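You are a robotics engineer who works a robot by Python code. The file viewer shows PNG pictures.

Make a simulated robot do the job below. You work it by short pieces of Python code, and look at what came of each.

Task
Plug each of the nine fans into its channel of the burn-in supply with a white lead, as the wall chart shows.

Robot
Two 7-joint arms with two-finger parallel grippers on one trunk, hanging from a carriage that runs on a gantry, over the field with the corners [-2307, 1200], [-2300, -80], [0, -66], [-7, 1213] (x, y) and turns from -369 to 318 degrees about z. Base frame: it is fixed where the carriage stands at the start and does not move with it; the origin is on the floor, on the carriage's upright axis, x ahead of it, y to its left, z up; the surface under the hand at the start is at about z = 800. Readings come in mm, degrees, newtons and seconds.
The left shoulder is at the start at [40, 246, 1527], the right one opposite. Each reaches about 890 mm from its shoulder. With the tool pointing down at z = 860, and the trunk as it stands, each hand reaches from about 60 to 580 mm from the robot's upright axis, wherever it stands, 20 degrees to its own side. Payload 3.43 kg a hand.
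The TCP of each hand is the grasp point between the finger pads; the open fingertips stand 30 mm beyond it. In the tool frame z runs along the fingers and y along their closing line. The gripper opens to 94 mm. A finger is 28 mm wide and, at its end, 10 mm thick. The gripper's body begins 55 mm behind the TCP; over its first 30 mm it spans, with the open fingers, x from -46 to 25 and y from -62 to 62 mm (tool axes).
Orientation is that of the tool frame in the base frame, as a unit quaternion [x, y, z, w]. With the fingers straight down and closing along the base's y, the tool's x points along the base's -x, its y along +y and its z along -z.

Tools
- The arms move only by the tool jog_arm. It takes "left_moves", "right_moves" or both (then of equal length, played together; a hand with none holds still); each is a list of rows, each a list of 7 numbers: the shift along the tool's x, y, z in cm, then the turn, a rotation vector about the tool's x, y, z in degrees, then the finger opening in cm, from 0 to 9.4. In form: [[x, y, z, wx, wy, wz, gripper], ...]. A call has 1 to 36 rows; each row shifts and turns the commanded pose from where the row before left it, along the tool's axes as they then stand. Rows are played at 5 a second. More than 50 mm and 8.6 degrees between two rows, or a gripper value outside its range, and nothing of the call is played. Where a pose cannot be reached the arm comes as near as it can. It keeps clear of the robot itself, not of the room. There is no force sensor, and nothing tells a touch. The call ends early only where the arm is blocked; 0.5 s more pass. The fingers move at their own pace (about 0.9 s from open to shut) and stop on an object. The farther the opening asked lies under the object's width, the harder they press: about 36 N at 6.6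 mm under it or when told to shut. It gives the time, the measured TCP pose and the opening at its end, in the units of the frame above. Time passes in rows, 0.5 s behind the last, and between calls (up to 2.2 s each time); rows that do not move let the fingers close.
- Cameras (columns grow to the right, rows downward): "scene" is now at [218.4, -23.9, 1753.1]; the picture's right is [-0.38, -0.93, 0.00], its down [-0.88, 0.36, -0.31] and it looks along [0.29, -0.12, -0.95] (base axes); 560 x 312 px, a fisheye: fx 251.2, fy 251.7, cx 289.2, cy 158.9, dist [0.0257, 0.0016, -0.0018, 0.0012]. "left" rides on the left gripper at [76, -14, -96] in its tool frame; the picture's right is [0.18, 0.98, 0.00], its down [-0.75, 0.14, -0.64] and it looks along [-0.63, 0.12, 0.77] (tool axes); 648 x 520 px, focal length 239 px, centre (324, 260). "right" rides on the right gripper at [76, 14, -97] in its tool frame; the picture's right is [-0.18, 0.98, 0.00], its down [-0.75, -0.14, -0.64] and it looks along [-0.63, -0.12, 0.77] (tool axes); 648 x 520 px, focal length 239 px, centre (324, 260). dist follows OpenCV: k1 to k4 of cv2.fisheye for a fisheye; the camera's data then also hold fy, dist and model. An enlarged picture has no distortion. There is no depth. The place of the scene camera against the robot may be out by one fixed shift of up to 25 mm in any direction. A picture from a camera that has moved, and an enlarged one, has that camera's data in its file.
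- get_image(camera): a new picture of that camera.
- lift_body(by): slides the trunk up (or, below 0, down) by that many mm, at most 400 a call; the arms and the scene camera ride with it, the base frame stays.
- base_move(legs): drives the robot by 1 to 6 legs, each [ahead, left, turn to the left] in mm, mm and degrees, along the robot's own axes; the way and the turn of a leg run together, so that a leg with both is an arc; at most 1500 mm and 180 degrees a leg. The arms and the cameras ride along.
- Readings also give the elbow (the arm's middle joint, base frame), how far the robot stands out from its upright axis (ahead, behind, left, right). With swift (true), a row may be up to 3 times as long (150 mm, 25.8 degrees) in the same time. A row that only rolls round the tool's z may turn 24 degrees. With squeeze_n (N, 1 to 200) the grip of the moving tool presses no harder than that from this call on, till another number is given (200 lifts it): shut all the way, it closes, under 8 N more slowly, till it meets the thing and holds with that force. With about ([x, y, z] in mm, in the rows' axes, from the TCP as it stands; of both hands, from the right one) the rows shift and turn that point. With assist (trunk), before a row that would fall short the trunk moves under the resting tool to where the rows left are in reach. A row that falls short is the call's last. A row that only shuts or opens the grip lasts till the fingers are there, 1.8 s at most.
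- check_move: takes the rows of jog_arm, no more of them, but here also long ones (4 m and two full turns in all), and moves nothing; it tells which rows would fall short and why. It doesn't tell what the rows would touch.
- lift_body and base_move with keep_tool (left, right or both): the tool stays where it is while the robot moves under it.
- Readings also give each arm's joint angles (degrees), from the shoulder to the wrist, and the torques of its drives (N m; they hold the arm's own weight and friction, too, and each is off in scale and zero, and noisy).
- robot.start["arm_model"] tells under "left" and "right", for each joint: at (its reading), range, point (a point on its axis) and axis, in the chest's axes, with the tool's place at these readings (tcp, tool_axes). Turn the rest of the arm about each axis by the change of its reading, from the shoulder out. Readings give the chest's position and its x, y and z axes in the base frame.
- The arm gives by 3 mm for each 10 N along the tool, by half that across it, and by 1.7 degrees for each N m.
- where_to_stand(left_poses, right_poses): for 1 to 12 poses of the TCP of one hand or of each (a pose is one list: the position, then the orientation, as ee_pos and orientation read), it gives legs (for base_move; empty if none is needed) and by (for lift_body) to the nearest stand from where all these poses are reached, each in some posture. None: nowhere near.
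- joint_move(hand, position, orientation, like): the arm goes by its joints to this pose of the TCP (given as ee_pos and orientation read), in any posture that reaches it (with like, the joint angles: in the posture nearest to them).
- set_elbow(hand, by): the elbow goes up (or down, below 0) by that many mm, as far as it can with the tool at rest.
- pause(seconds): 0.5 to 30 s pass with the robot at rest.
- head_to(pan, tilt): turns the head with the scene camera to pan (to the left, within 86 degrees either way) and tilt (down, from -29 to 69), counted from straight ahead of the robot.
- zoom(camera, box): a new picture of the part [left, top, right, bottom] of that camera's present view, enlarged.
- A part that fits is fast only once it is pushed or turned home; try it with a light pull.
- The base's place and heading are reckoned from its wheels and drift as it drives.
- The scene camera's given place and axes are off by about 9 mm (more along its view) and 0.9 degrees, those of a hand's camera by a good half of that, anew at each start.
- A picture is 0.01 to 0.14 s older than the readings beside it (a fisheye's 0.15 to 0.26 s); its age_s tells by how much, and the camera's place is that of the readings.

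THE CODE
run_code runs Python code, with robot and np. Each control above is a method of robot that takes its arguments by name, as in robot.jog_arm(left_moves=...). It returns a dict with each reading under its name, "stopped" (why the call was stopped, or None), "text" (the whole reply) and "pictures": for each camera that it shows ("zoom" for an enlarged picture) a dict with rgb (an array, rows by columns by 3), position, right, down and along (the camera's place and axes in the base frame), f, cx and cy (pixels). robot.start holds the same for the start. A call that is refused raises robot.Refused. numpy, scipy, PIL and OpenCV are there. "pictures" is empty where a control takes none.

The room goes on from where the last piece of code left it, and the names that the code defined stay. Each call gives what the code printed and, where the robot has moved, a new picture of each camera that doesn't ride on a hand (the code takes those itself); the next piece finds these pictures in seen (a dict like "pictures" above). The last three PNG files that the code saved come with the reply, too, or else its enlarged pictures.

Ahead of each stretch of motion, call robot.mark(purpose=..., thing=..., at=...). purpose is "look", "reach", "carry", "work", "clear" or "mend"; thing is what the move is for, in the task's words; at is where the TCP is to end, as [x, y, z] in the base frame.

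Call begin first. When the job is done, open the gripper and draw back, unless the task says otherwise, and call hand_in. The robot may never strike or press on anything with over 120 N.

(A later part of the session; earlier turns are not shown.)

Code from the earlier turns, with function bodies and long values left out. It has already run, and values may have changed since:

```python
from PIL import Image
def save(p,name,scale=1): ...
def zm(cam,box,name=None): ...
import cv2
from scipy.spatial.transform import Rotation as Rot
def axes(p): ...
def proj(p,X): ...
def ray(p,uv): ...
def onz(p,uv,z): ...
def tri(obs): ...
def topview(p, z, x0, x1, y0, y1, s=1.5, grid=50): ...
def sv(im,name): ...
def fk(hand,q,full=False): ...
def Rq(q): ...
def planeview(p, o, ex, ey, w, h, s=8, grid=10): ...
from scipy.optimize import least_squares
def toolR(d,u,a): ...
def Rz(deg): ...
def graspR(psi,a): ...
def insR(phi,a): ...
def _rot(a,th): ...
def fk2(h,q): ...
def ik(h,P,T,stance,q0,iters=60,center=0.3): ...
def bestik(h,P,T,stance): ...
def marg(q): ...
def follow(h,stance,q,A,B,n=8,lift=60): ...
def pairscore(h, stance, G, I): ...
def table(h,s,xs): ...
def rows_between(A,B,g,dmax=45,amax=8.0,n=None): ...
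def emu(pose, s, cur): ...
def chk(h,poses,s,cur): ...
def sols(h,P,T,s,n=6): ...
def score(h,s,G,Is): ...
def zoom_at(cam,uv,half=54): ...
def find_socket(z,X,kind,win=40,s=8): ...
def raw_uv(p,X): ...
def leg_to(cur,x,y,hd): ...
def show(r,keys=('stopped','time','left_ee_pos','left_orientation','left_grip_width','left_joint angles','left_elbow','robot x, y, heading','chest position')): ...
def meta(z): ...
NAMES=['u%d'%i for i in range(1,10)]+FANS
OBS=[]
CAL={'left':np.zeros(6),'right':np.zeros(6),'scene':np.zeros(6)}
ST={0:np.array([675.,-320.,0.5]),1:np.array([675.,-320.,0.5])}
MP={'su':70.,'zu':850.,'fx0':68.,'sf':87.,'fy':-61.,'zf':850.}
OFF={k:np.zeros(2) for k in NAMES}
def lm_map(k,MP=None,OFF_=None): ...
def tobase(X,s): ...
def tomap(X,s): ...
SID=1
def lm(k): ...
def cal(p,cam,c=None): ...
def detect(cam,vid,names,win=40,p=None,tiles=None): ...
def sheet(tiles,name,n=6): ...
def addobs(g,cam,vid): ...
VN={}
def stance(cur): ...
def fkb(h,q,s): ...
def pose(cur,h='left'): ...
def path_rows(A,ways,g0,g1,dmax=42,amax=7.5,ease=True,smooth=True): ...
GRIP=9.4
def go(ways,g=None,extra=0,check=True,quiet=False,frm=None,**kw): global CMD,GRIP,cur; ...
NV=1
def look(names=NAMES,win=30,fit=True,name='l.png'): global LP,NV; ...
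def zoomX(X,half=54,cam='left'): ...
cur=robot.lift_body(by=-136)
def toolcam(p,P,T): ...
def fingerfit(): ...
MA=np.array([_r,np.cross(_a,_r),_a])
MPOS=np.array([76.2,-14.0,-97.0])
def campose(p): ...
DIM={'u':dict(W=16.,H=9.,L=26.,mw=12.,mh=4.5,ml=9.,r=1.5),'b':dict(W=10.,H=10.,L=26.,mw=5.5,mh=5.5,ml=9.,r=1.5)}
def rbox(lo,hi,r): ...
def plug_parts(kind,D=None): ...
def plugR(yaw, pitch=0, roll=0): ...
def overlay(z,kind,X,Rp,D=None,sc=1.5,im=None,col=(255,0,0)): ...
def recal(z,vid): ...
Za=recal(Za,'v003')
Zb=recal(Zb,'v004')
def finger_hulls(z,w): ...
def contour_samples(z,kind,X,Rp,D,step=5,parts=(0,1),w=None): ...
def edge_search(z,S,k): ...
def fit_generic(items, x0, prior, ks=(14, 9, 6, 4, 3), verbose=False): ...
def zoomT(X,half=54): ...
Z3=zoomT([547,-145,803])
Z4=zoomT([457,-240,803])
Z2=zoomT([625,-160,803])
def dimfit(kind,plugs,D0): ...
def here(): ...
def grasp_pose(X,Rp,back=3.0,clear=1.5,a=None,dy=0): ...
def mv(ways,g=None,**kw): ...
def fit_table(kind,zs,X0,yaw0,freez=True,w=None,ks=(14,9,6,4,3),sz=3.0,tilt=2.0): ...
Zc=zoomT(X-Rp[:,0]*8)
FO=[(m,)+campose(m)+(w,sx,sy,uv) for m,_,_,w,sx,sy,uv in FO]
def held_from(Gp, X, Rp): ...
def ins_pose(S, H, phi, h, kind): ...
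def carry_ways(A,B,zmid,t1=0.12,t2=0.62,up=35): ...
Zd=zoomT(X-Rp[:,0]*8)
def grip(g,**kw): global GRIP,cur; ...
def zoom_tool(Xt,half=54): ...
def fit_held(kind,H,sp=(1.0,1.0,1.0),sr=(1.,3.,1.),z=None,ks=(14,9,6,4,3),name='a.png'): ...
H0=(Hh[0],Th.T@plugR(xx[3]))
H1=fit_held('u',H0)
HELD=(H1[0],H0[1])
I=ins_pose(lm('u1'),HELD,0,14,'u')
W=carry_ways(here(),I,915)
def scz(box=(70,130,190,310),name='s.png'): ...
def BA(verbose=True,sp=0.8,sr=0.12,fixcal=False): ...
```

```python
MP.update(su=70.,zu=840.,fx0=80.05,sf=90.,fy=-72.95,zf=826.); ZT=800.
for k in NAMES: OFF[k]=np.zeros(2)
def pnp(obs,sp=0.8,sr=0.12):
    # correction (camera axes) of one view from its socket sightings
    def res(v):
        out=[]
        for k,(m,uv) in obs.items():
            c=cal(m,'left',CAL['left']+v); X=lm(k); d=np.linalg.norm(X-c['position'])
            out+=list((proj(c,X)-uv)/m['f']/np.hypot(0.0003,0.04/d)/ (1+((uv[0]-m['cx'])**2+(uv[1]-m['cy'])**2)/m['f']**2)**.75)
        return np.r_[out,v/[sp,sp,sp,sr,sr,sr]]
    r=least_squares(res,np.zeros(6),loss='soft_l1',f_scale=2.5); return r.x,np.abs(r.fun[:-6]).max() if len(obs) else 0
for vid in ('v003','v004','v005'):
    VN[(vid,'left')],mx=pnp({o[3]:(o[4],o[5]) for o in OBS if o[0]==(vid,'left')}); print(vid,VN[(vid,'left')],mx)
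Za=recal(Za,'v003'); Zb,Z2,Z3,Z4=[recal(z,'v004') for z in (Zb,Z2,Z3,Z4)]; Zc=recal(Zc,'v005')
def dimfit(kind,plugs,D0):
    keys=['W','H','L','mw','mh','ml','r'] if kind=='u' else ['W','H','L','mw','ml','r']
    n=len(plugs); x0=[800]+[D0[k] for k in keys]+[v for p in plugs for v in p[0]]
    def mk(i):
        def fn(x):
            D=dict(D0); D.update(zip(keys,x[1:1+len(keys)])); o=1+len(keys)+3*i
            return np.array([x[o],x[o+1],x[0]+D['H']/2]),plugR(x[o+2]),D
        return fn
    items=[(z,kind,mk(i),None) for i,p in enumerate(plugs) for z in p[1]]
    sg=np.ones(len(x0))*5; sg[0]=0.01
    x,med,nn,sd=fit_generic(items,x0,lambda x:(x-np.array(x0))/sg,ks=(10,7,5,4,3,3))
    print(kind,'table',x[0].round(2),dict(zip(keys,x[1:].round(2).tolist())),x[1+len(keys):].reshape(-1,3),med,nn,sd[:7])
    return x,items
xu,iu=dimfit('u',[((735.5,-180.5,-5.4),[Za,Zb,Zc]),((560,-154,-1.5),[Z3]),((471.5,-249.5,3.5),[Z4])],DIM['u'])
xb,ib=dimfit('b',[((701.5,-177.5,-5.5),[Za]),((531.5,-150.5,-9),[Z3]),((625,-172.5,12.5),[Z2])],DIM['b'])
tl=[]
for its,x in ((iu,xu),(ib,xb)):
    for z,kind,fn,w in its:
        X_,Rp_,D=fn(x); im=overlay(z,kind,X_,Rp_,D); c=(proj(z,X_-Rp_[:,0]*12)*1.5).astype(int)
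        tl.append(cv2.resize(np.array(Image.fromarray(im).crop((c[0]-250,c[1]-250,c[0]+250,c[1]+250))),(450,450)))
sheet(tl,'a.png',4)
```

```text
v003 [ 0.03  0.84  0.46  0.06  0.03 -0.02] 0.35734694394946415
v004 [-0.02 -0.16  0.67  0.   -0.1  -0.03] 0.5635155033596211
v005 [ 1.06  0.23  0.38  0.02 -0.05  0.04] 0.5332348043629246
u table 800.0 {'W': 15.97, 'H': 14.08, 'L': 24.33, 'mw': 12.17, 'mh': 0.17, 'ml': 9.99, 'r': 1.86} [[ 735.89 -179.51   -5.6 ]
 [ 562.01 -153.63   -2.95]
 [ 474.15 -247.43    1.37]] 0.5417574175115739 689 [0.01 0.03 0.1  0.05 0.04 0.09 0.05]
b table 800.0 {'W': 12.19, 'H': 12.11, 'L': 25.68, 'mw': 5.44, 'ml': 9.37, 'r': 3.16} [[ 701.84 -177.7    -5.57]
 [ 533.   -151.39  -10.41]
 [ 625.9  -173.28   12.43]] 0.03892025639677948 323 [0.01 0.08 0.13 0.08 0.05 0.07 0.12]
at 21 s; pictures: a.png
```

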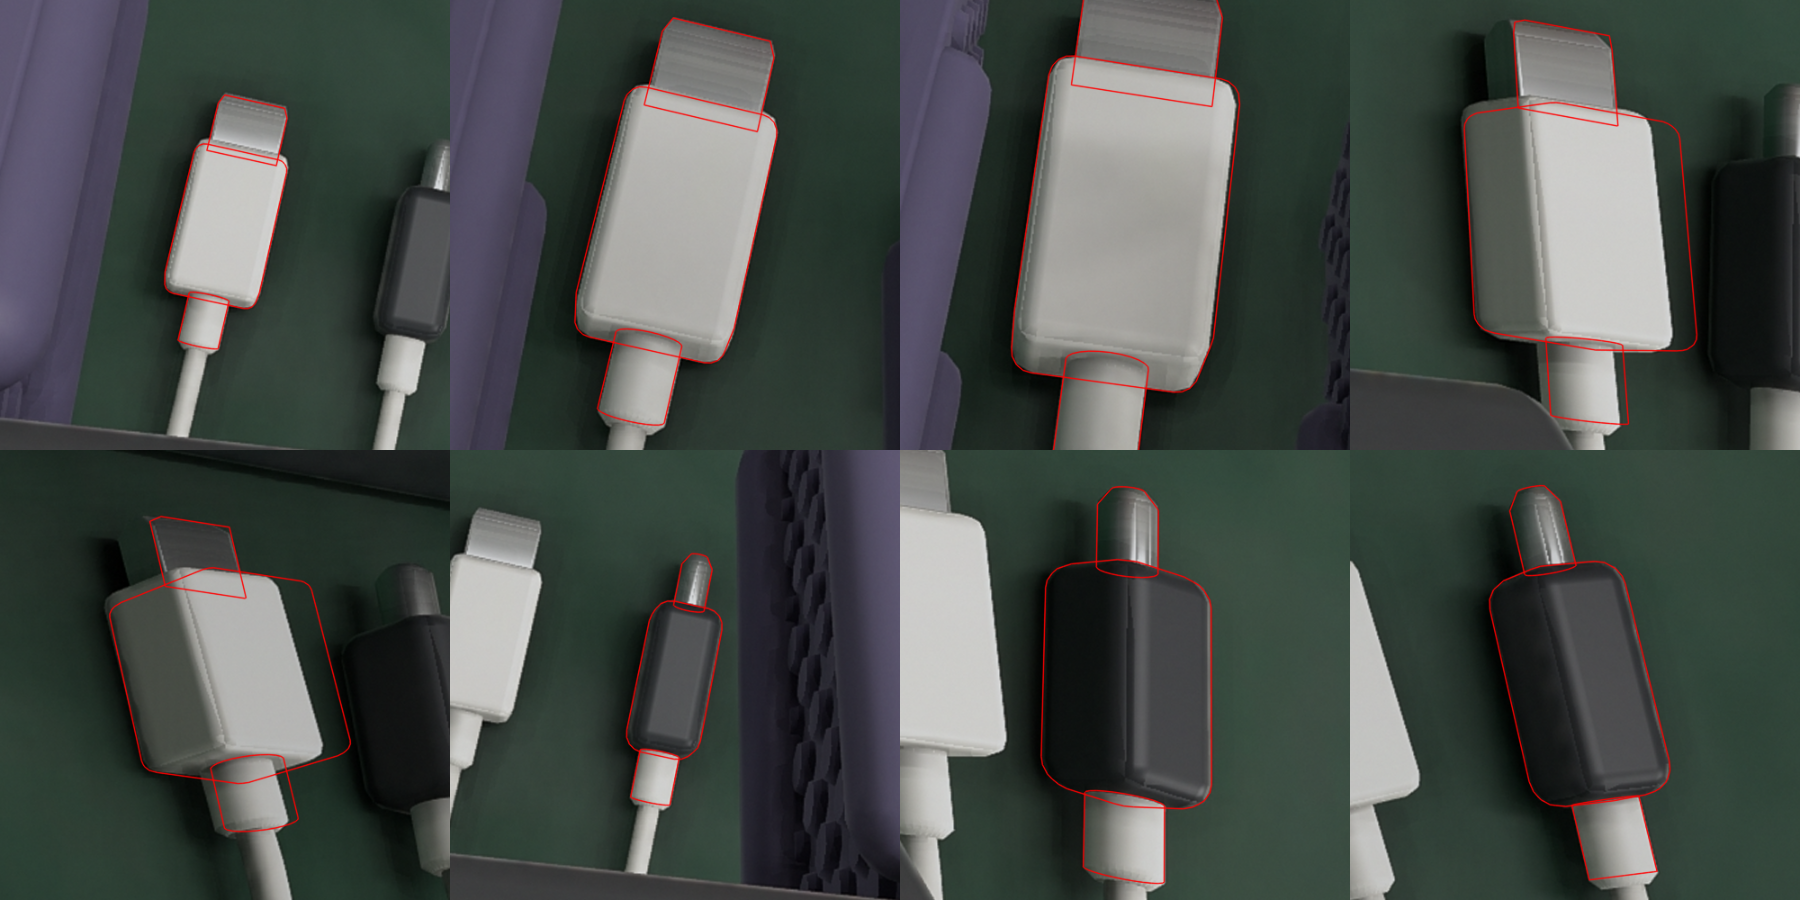

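```python
xu,iu=dimfit('u',[((735.9,-180.3,-5.5),[Za,Zb,Zc]),((562.6,-153.7,-1.5),[Z3]),((475.3,-248.3,3.6),[Z4])],DIM['u'])
tl=[]
for z,kind,fn,w in iu:
    X_,Rp_,D=fn(xu); im=overlay(z,kind,X_,Rp_,D); c=(proj(z,X_-Rp_[:,0]*10)*1.5).astype(int)
    tl.append(cv2.resize(np.array(Image.fromarray(im).crop((c[0]-270,c[1]-270,c[0]+270,c[1]+270))),(500,500)))
sheet(tl,'a.png',3)
```

```text
u table 800.0 {'W': 16.12, 'H': 11.06, 'L': 25.87, 'mw': 12.12, 'mh': 4.48, 'ml': 8.91, 'r': 2.07} [[ 735.75 -180.97   -5.57]
 [ 562.42 -154.88   -1.51]
 [ 474.9  -249.12    3.53]] 0.49168744071226095 685 [0.01 0.02 0.07 0.04 0.04 0.08 0.04]
at 21 s; pictures: a.png
```

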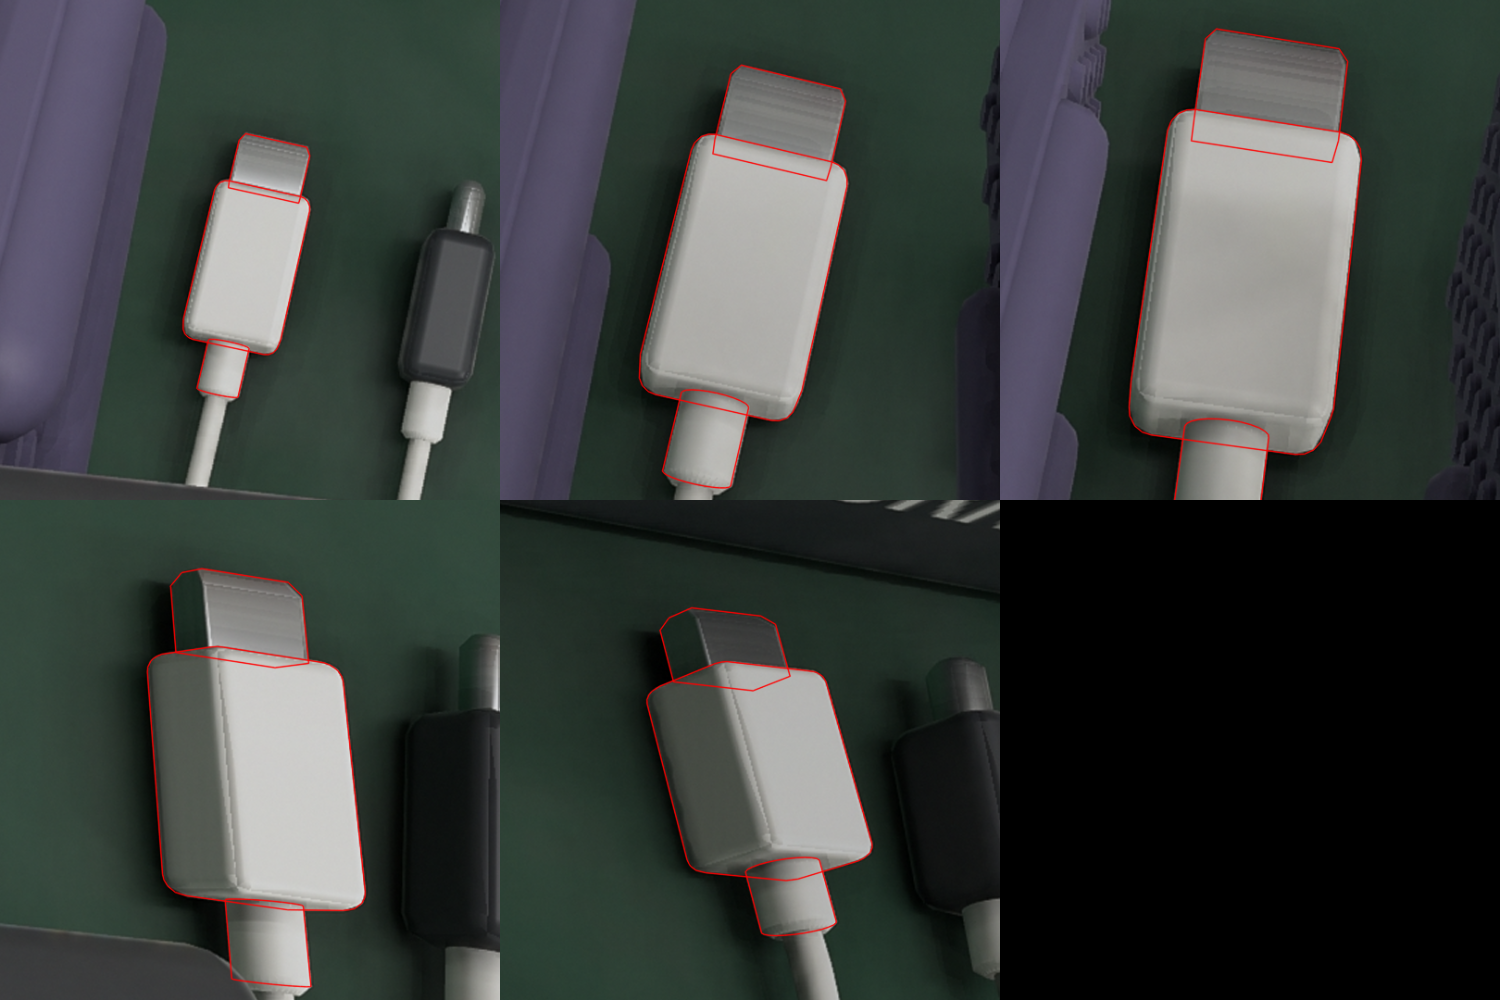

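```python
DIM['u'].update(W=16.12,H=11.04,L=25.9,mw=12.12,mh=4.5,ml=8.92,r=2.05); DIM['b'].update(W=11.1,H=11.1,L=25.9,mw=5.5,mh=5.5,ml=8.95,r=2.05)
def as_tool(z):
    q=dict(z); q['position']=MPOS.copy(); q['right'],q['down'],q['along']=MA
    q=cal(q,'left'); q['tool']=(np.zeros(3),np.eye(3)); return q
Hg=(np.array([-0.7,0.04,42.95]),HELD[1])
w_=cur['left_grip_width']; cur['left_grip_width']=26; Hd=fit_held('u',Hg,sp=(2,2,2),sr=(.3,.3,1),z=as_tool(Zd),name=None); cur['left_grip_width']=w_
Hn=fit_held('u',Hd,sp=(1,1,1),sr=(.7,2,.7),name='a.png')
def locate(names=NAMES,win=24,keep=True,verbose=True):
    # true tool pose in this stand's frame, from the sockets in view
    global NV,LP
    NV+=1; LP=robot.get_image(camera='left')['pictures']['left']
    g=detect('left','v%03d'%NV,names,win=win,p=LP)
    v,mx=pnp({k:(o[0],o[1]) for k,o in g.items()})
    if keep: addobs(g,'left','v%03d'%NV); VN[('v%03d'%NV,'left')]=v
    q=cal(LP,'left',CAL['left']+v); c=CAL['left']
    # undo the mount correction to get back to the nominal camera
    A=_rot(c[3:]/np.linalg.norm(c[3:]),-np.radians(np.linalg.norm(c[3:])))@axes(q)
    raw={'position':q['position']-A.T@c[:3],'right':A[0],'down':A[1],'along':A[2]}
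    if verbose: print('seen',list(g),'view corr',v.round(2),'max res',round(float(mx),1))
    return campose(raw)
def tip_report(PT,H,k,kind):
    P,T=PT; Rw=T@H[1]; tip=P+T@H[0]+Rw[:,0]*DIM[kind]['ml']; e=tip-lm(k)
    print('tip - socket',e.round(2),'axis',np.degrees(Rw[:2,0]).round(1),'yaw of width',round(float(np.degrees(np.arctan2(-Rw[0,1]*np.sign(Rw[1,1]),abs(Rw[1,1])))-ST[SID][2]),1)); return e
PT=locate(keep=False); e=tip_report(PT,Hn,'u1','u')
```

```text
held shift(d,w,u) [ 0.14 -0.06  0.5 ] turn [0.01 0.65 0.  ] sd [0.06 0.02 0.1  0.24 0.19 0.05] med 0.01 n 197 X [-0.21  0.1  42.8 ] tilt 57.6
held shift(d,w,u) [ 0.04  0.18 -0.83] turn [ 0.09 -0.37 -0.28] sd [0.33 0.05 0.55 0.67 0.34 0.36] med 0.04 n 78 X [-0.89 -0.08 43.27] tilt 57.3
seen ['u1', 'u2', 'white', 'pink'] view corr [-0.29 -0.36  0.94 -0.1   0.03  0.04] max res 0.7
tip - socket [-0.95 -0.46 11.71] axis [0.4 0.6] yaw of width -0.1
at 21 s; pictures: a.png
```

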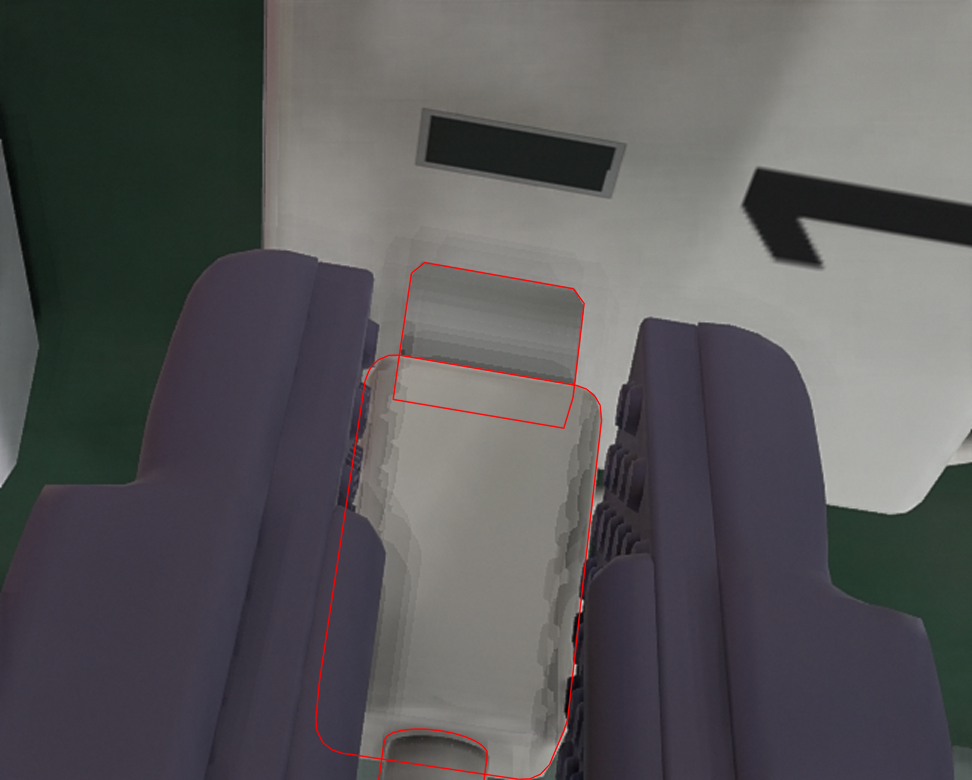

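```python
HELD=fit_held('u',Hd,sp=(.6,.4,.15),sr=(.3,1,.3),name=None)
def mvfrom(PT,ways,g=None,**kw):
    ok=go(ways,g=g,frm=PT,quiet=True,**kw)
    if ok: print('t',cur['time'],'stop',cur['stopped'],'read',cur['left_ee_pos'],'grip',cur['left_grip_width'],'q',np.round(cur['left_joint angles']).astype(int).tolist(),'chest',cur['chest position'][2])
    return ok
tip_report(PT,HELD,'u1','u')
mvfrom(PT,[ins_pose(lm('u1'),HELD,0,2,'u')],dmax=6)
PT=locate(['u2','white','pink']); tip_report(PT,HELD,'u1','u')
def sockview(PT,H,k,kind,name='a.png',sc=1.5):
    z=zoom_tool(H[0]+H[1][:,0]*4); im=overlay(z,kind,H[0],H[1],sc=sc)
    S=lm(k); an=np.linspace(0,2*np.pi,33)
    o=np.array([[2.9,6.75,0],[-2.9,6.75,0],[-2.9,-6.75,0],[2.9,-6.75,0]])@Rz(ST[SID][2]).T if kind=='u' else np.c_[3.3*np.cos(an),3.3*np.sin(an),0*an]
    uv=proj(z,(S+o-PT[0])@PT[1])*sc-.5; cv2.polylines(im,[(uv*16).astype(np.int32)],True,(0,255,255),1,cv2.LINE_AA,4)
    sv(np.hstack([im,cv2.resize(z['rgb'],None,fx=sc,fy=sc,interpolation=cv2.INTER_CUBIC)])[60:700,:],name); return z
z=sockview(PT,HELD,'u1','u')
```

```text
held shift(d,w,u) [-0.39  0.22 -0.12] turn [ 0.11 -0.08 -0.28] sd [0.11 0.03 0.18 0.37 0.26 0.25] med 0.02 n 80 X [-0.52 -0.12 42.53] tilt 57.6
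tip - socket [-1.61 -0.51 12.13] axis [0.6 0.6] yaw of width -0.1
t 21.3 stop None read [648.7, -315.5, 886.9] grip 14.8 q [27, 8, 4, 56, 51, -58, 15] chest 1391.4
seen ['u2', 'white', 'pink'] view corr [-0.66  0.75  0.08 -0.05  0.1  -0.05] max res 0.3
tip - socket [-0.17 -0.17  1.71] axis [0.1 0.1] yaw of width -0.1
at 21 s; pictures: scene, a.png
```

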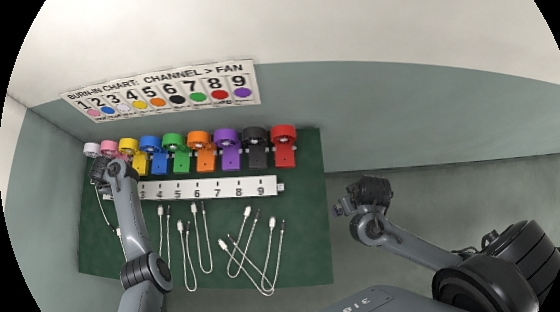

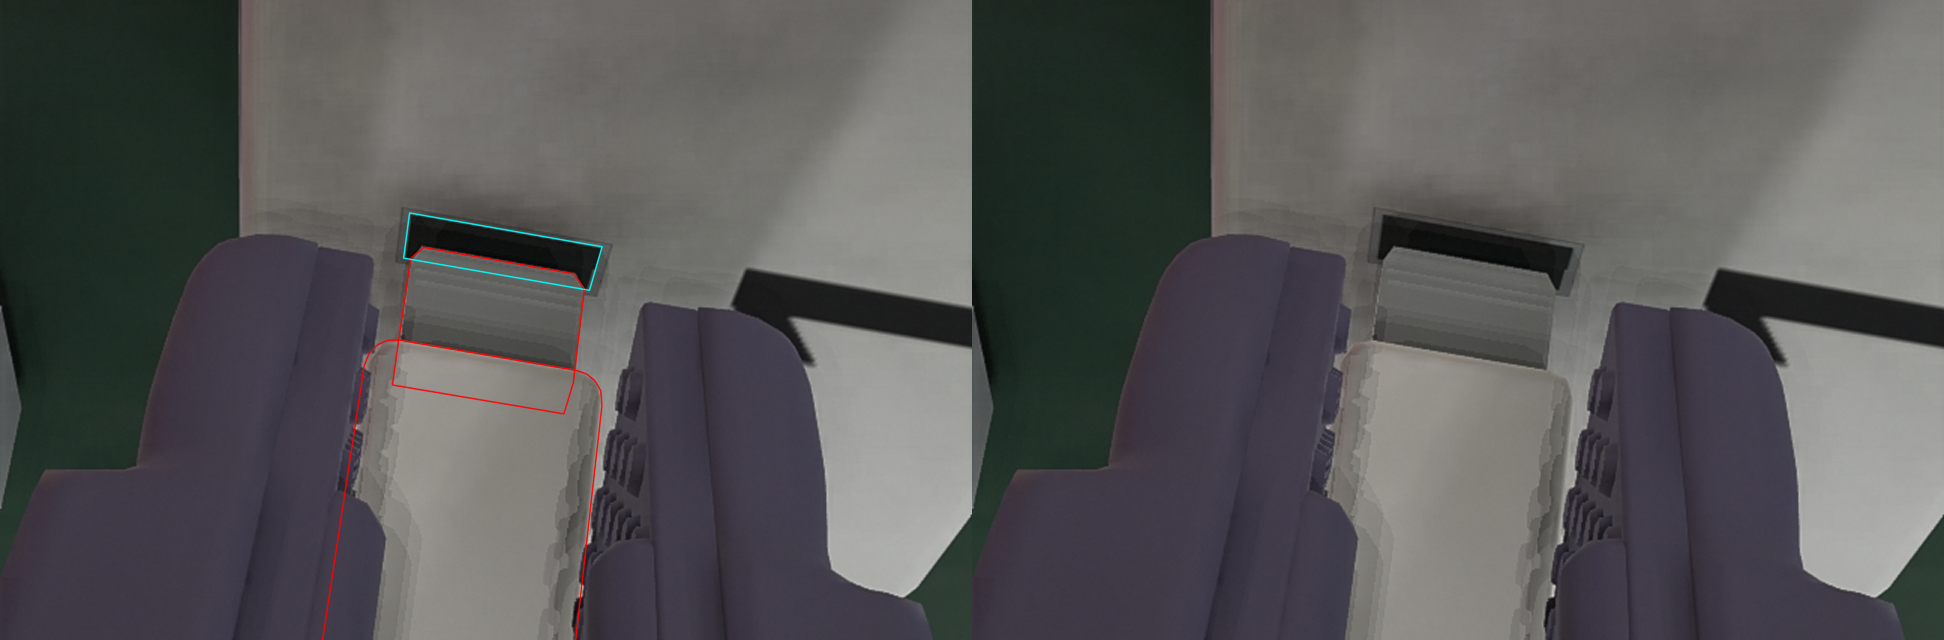

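```python
Ph=ins_pose(lm('u1'),HELD,0,-12,'u')
robot.mark(purpose='work',thing='press the flat plug home in channel 1',at=Ph[0].round(1).tolist())
mvfrom(PT,[Ph],dmax=4,ease=False)
print(cur['left_joint torques'])
PT=locate(['u2','white','pink'],keep=False); tip_report(PT,HELD,'u1','u')
z=sockview(PT,HELD,'u1','u')
```

```text
t 22.4 stop None read [649.4, -314.7, 876.6] grip 14.8 q [27, 7, 5, 55, 49, -56, 16] chest 1391.5
[16.61, 2.67, 0.52, 3.99, -0.84, 0.62, -0.02]
seen ['u2', 'white', 'pink'] view corr [-0.26  0.74 -0.25  0.01  0.04 -0.03] max res 0.3
tip - socket [ 0.47 -0.24 -7.85] axis [-0.1 -0.3] yaw of width 0.1
at 22 s; pictures: scene, a.png
```

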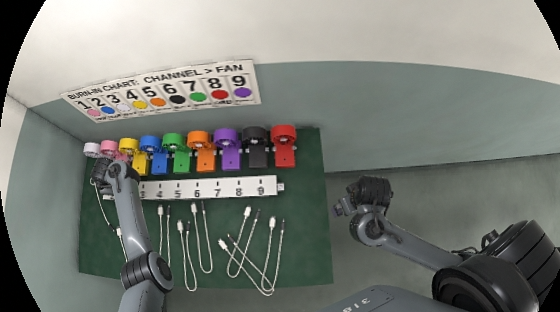

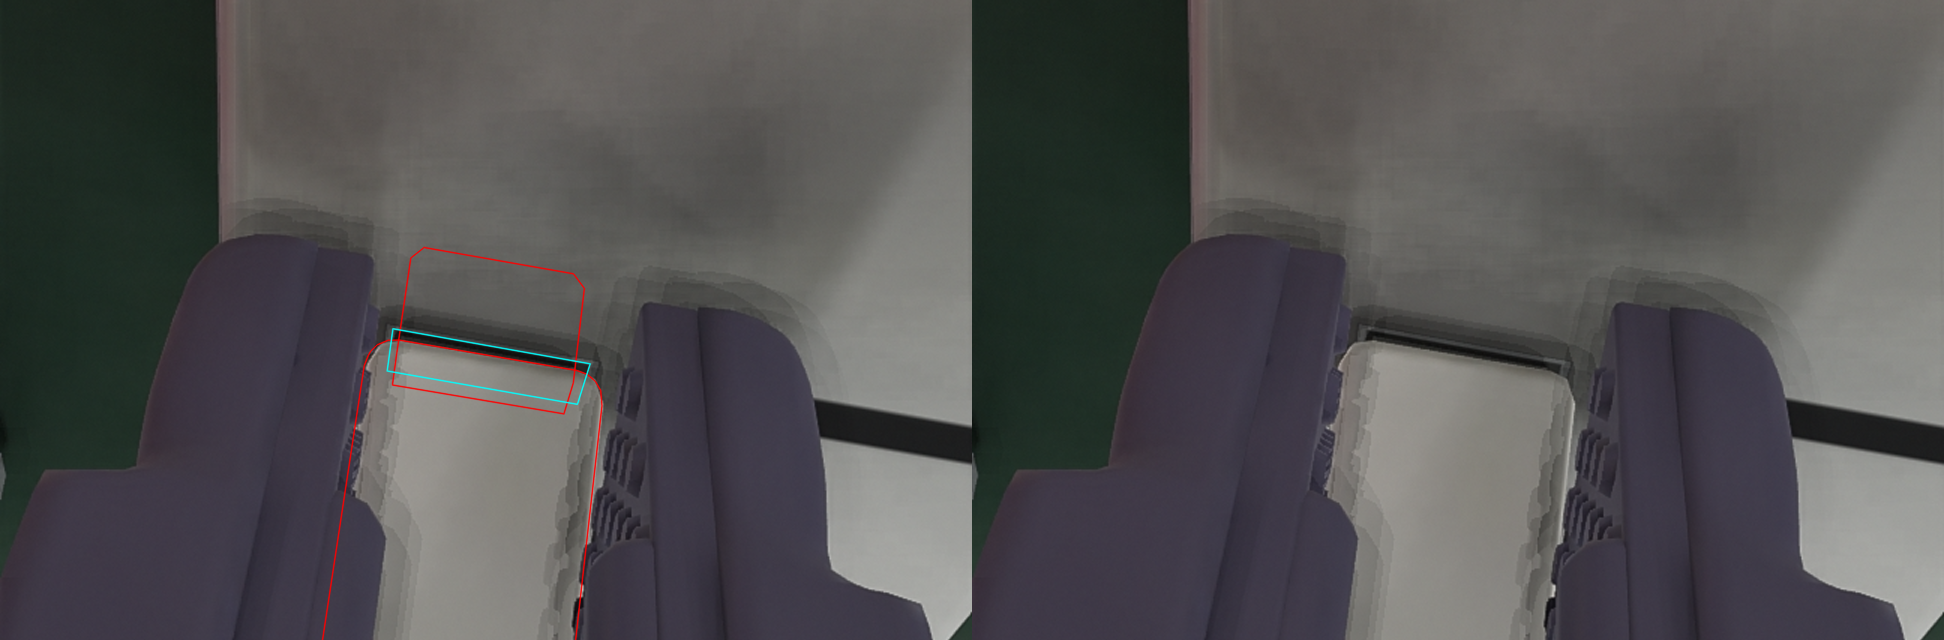

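```python
def nudge(dz,n=2,g=None,dxy=(0,0)):
    global cur
    T=pose(cur)[1]; d=T.T@np.array([dxy[0],dxy[1],dz])/n/10
    cur=robot.jog_arm(left_moves=[[float(d[0]),float(d[1]),float(d[2]),0,0,0,GRIP if g is None else g]]*n)
    print('t',cur['time'],'stop',cur['stopped'],'read',cur['left_ee_pos'],'grip',cur['left_grip_width'],'torq',cur['left_joint torques'])
nudge(-3)
PT=locate(['u2','white','pink'],keep=False); tip_report(PT,HELD,'u1','u')
z=sockview(PT,HELD,'u1','u')
```

```text
t 23.0 stop None read [648.9, -316.7, 875.8] grip 14.8 torq [15.74, 0.65, 0.75, 3.0, -1.05, 0.42, -0.05]
seen ['u2', 'white', 'pink'] view corr [ 0.46  0.8  -0.88 -0.07  0.07 -0.07] max res 0.5
tip - socket [ 0.49 -0.28 -9.27] axis [ 0.  -0.3] yaw of width 0.2
at 23 s; pictures: scene, a.png
```

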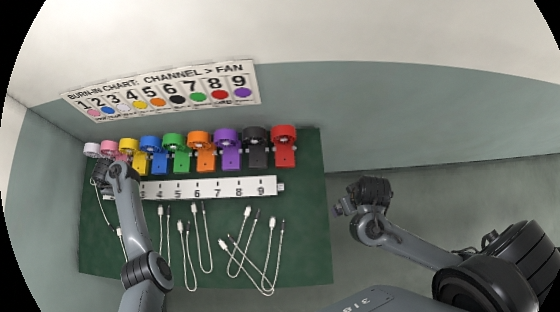

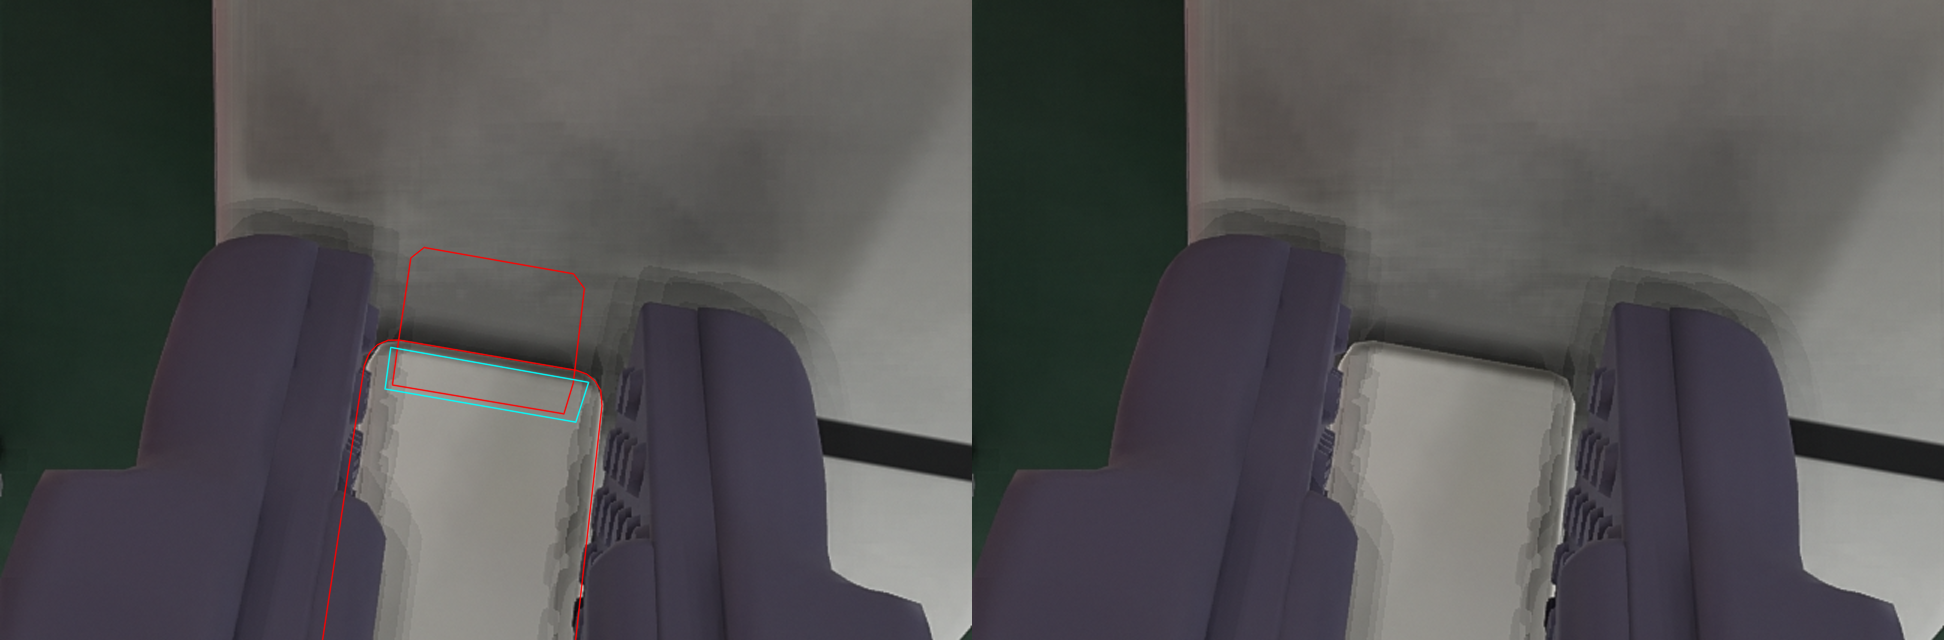

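```python
robot.mark(purpose='work',thing='light pull on the flat plug in channel 1',at=(Ph[0]+[0,0,4.3]).round(1).tolist())
nudge(7.3,n=2)
PT=locate(['u2','white','pink'],keep=False); tip_report(PT,HELD,'u1','u')
z=sockview(PT,HELD,'u1','u')
zs=scz((70,140,170,260))
```

```text
t 23.7 stop None read [649.0, -316.5, 876.0] grip 14.8 torq [21.4, 4.31, -0.26, 6.29, 0.61, 1.05, -0.13]
seen ['u2', 'white', 'pink'] view corr [-0.69 -0.13  0.23 -0.07  0.11 -0.05] max res 0.2
tip - socket [ 0.26 -0.23 -9.05] axis [-0.3 -0.2] yaw of width -0.1
at 24 s; pictures: scene, a.png, s.png
```

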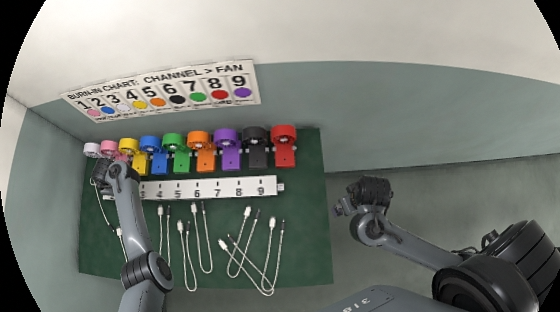

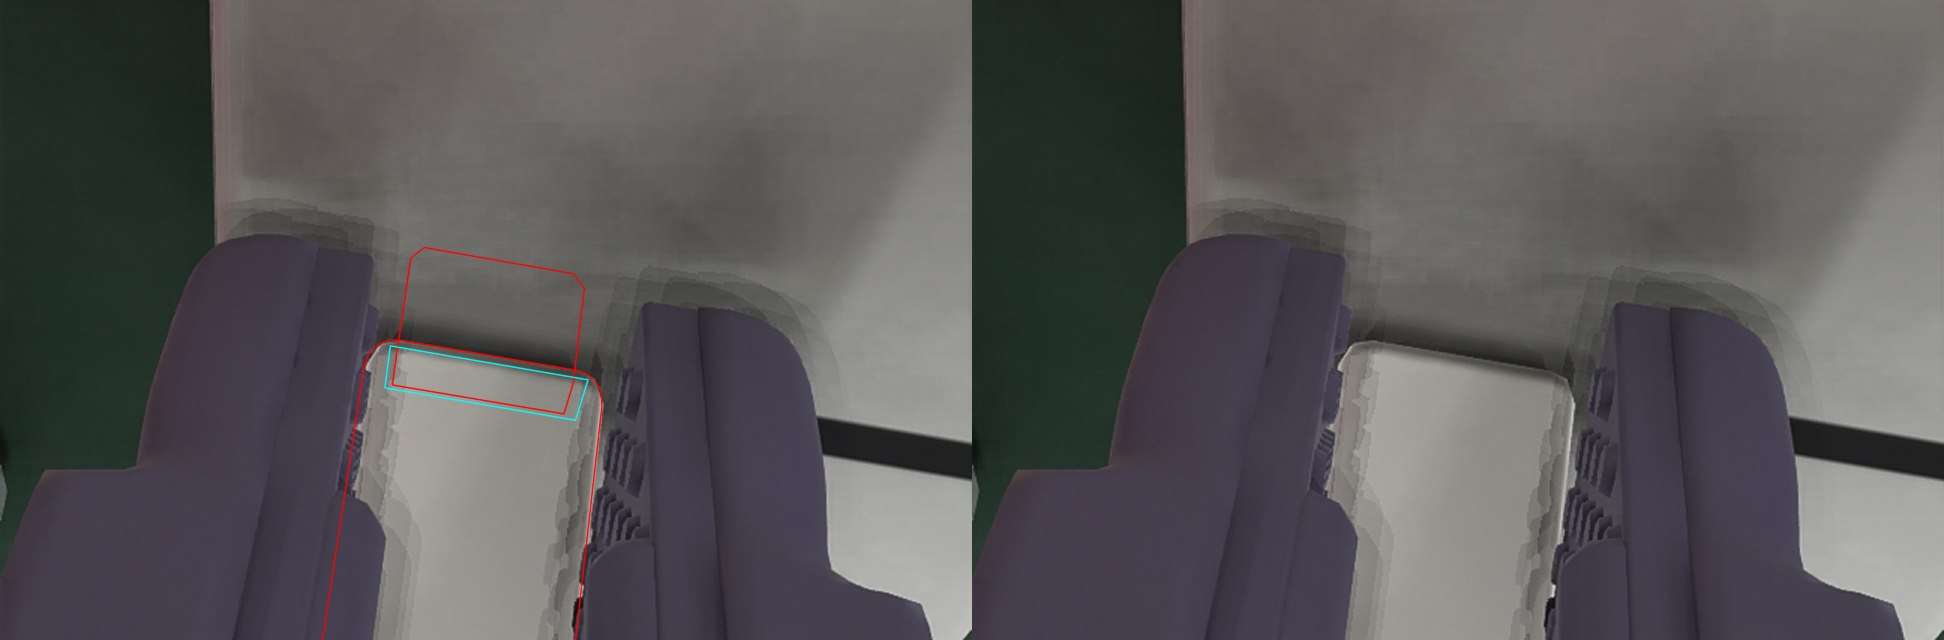

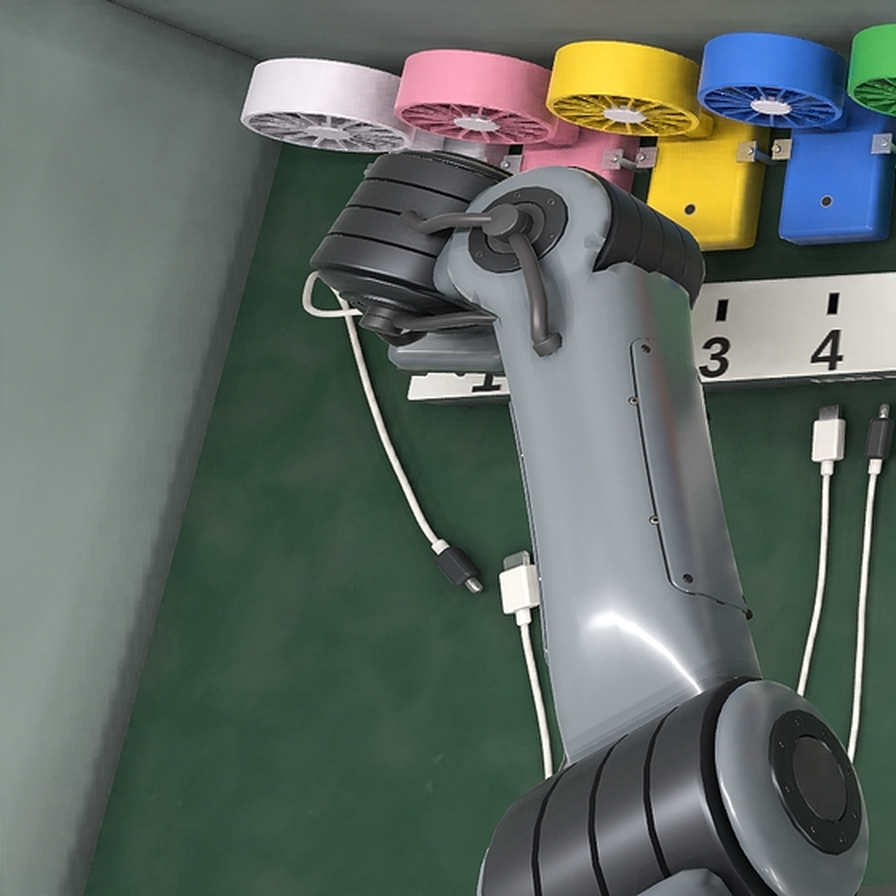

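```python
LPc=cal(LP,'left',CAL['left'])
Zq=zoomT([690,-165,806],half=70); save(Zq,'a.png',1.5)
sv(topview(Zq,805.5,620,780,-260,-100,s=5,grid=20),'b.png')
def graspR2(psi,a,flip=False):
    T=graspR(psi,a)
    return T@np.diag([-1,-1,1]) if flip else T
for psi in (-150,):
  for a in (0,15,30,45,57):
    for flip in (False,True):
        T=graspR2(psi,a,flip); Pp=np.array([690,-172,801.5])-T@np.array([13.7 if flip else -13.7,0,30]); best=None
        for hd in (-50,-70,-90,-110):
            for ry in (-60,60):
                for cz in (1250,1390):
                    s_=(0,ry,hd,cz)
                    for q in sols('left',Pp,T,s_):
                        if best is None or marg(q)>best[0]: best=(round(marg(q)),s_,q.round(0).astype(int).tolist())
        print(psi,a,flip,best)
```

```text
-150 0 False (54, (0, -60, -90, 1390), [-6, 91, -73, 80, -12, 11, 118])
-150 0 True (56, (0, -60, -90, 1390), [-10, 91, -69, 80, -11, 11, -62])
-150 15 False (40, (0, 60, -110, 1390), [-20, 85, -70, 60, -13, 36, 132])
-150 15 True (54, (0, 60, -110, 1390), [0, 85, -93, 60, -8, 36, -44])
-150 30 False (43, (0, -60, -110, 1250), [-4, 103, -102, 78, -8, 47, 129])
-150 30 True (46, (0, -60, -110, 1390), [-20, 78, -79, 51, -17, 49, -55])
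-150 45 False (17, (0, -60, -110, 1390), [-13, 43, 72, 19, 9, -96, -44])
-150 45 True (25, (0, -60, -110, 1250), [-12, 88, -80, 52, -59, 59, -87])
-150 57 False (10, (0, -60, -110, 1250), [-15, 73, -108, 22, 64, 96, -162])
-150 57 True (20, (0, -60, -110, 1250), [-13, 74, -112, 24, 63, 95, 17])
at 24 s; pictures: a.png, b.png
```

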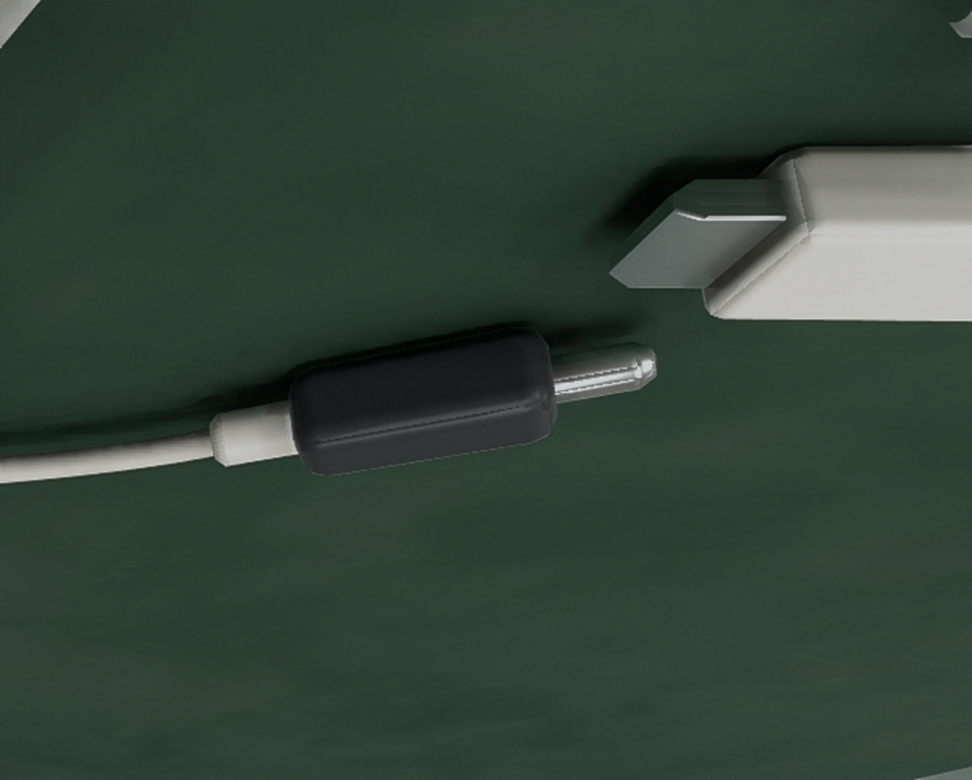

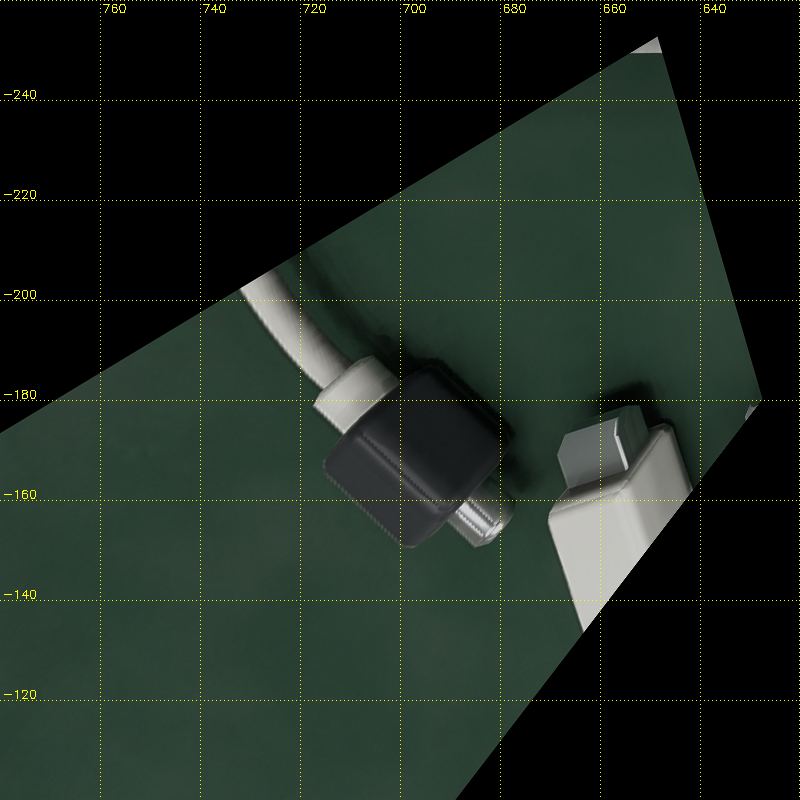

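```python
P,T=PT
Wb=(P-T[:,2]*55+[0,15,25],T)
robot.mark(purpose='clear',thing='flat plug in channel 1',at=Wb[0].round(1).tolist())
grip(2.8)
mvfrom(PT,[(P-T[:,2]*25+[0,0,8],T),Wb],dmax=30)
PT=locate(); save(LP,'l.png',1.5)
zs=scz((70,140,170,260))
z=zm('scene',[320,165,410,255],'a.png')
try:
    import mujoco; print('mujoco',mujoco.__version__)
except Exception as e: print(e)
try:
    import numba; print('numba')
except Exception as e: print(e)
import os; print(os.cpu_count())
```

```text
t 24.5 grip 27.7 None
t 25.9 stop None read [620.7, -301.2, 948.0] grip 27.7 q [24, 12, -6, 71, 72, -72, 1] chest 1391.4
seen ['u2', 'white', 'pink'] view corr [ 0.09  0.19 -0.73 -0.01  0.06 -0.  ] max res 0.3
mujoco 3.10.0
No module named 'numba'
2
at 26 s; pictures: scene, l.png, s.png, a.png
```

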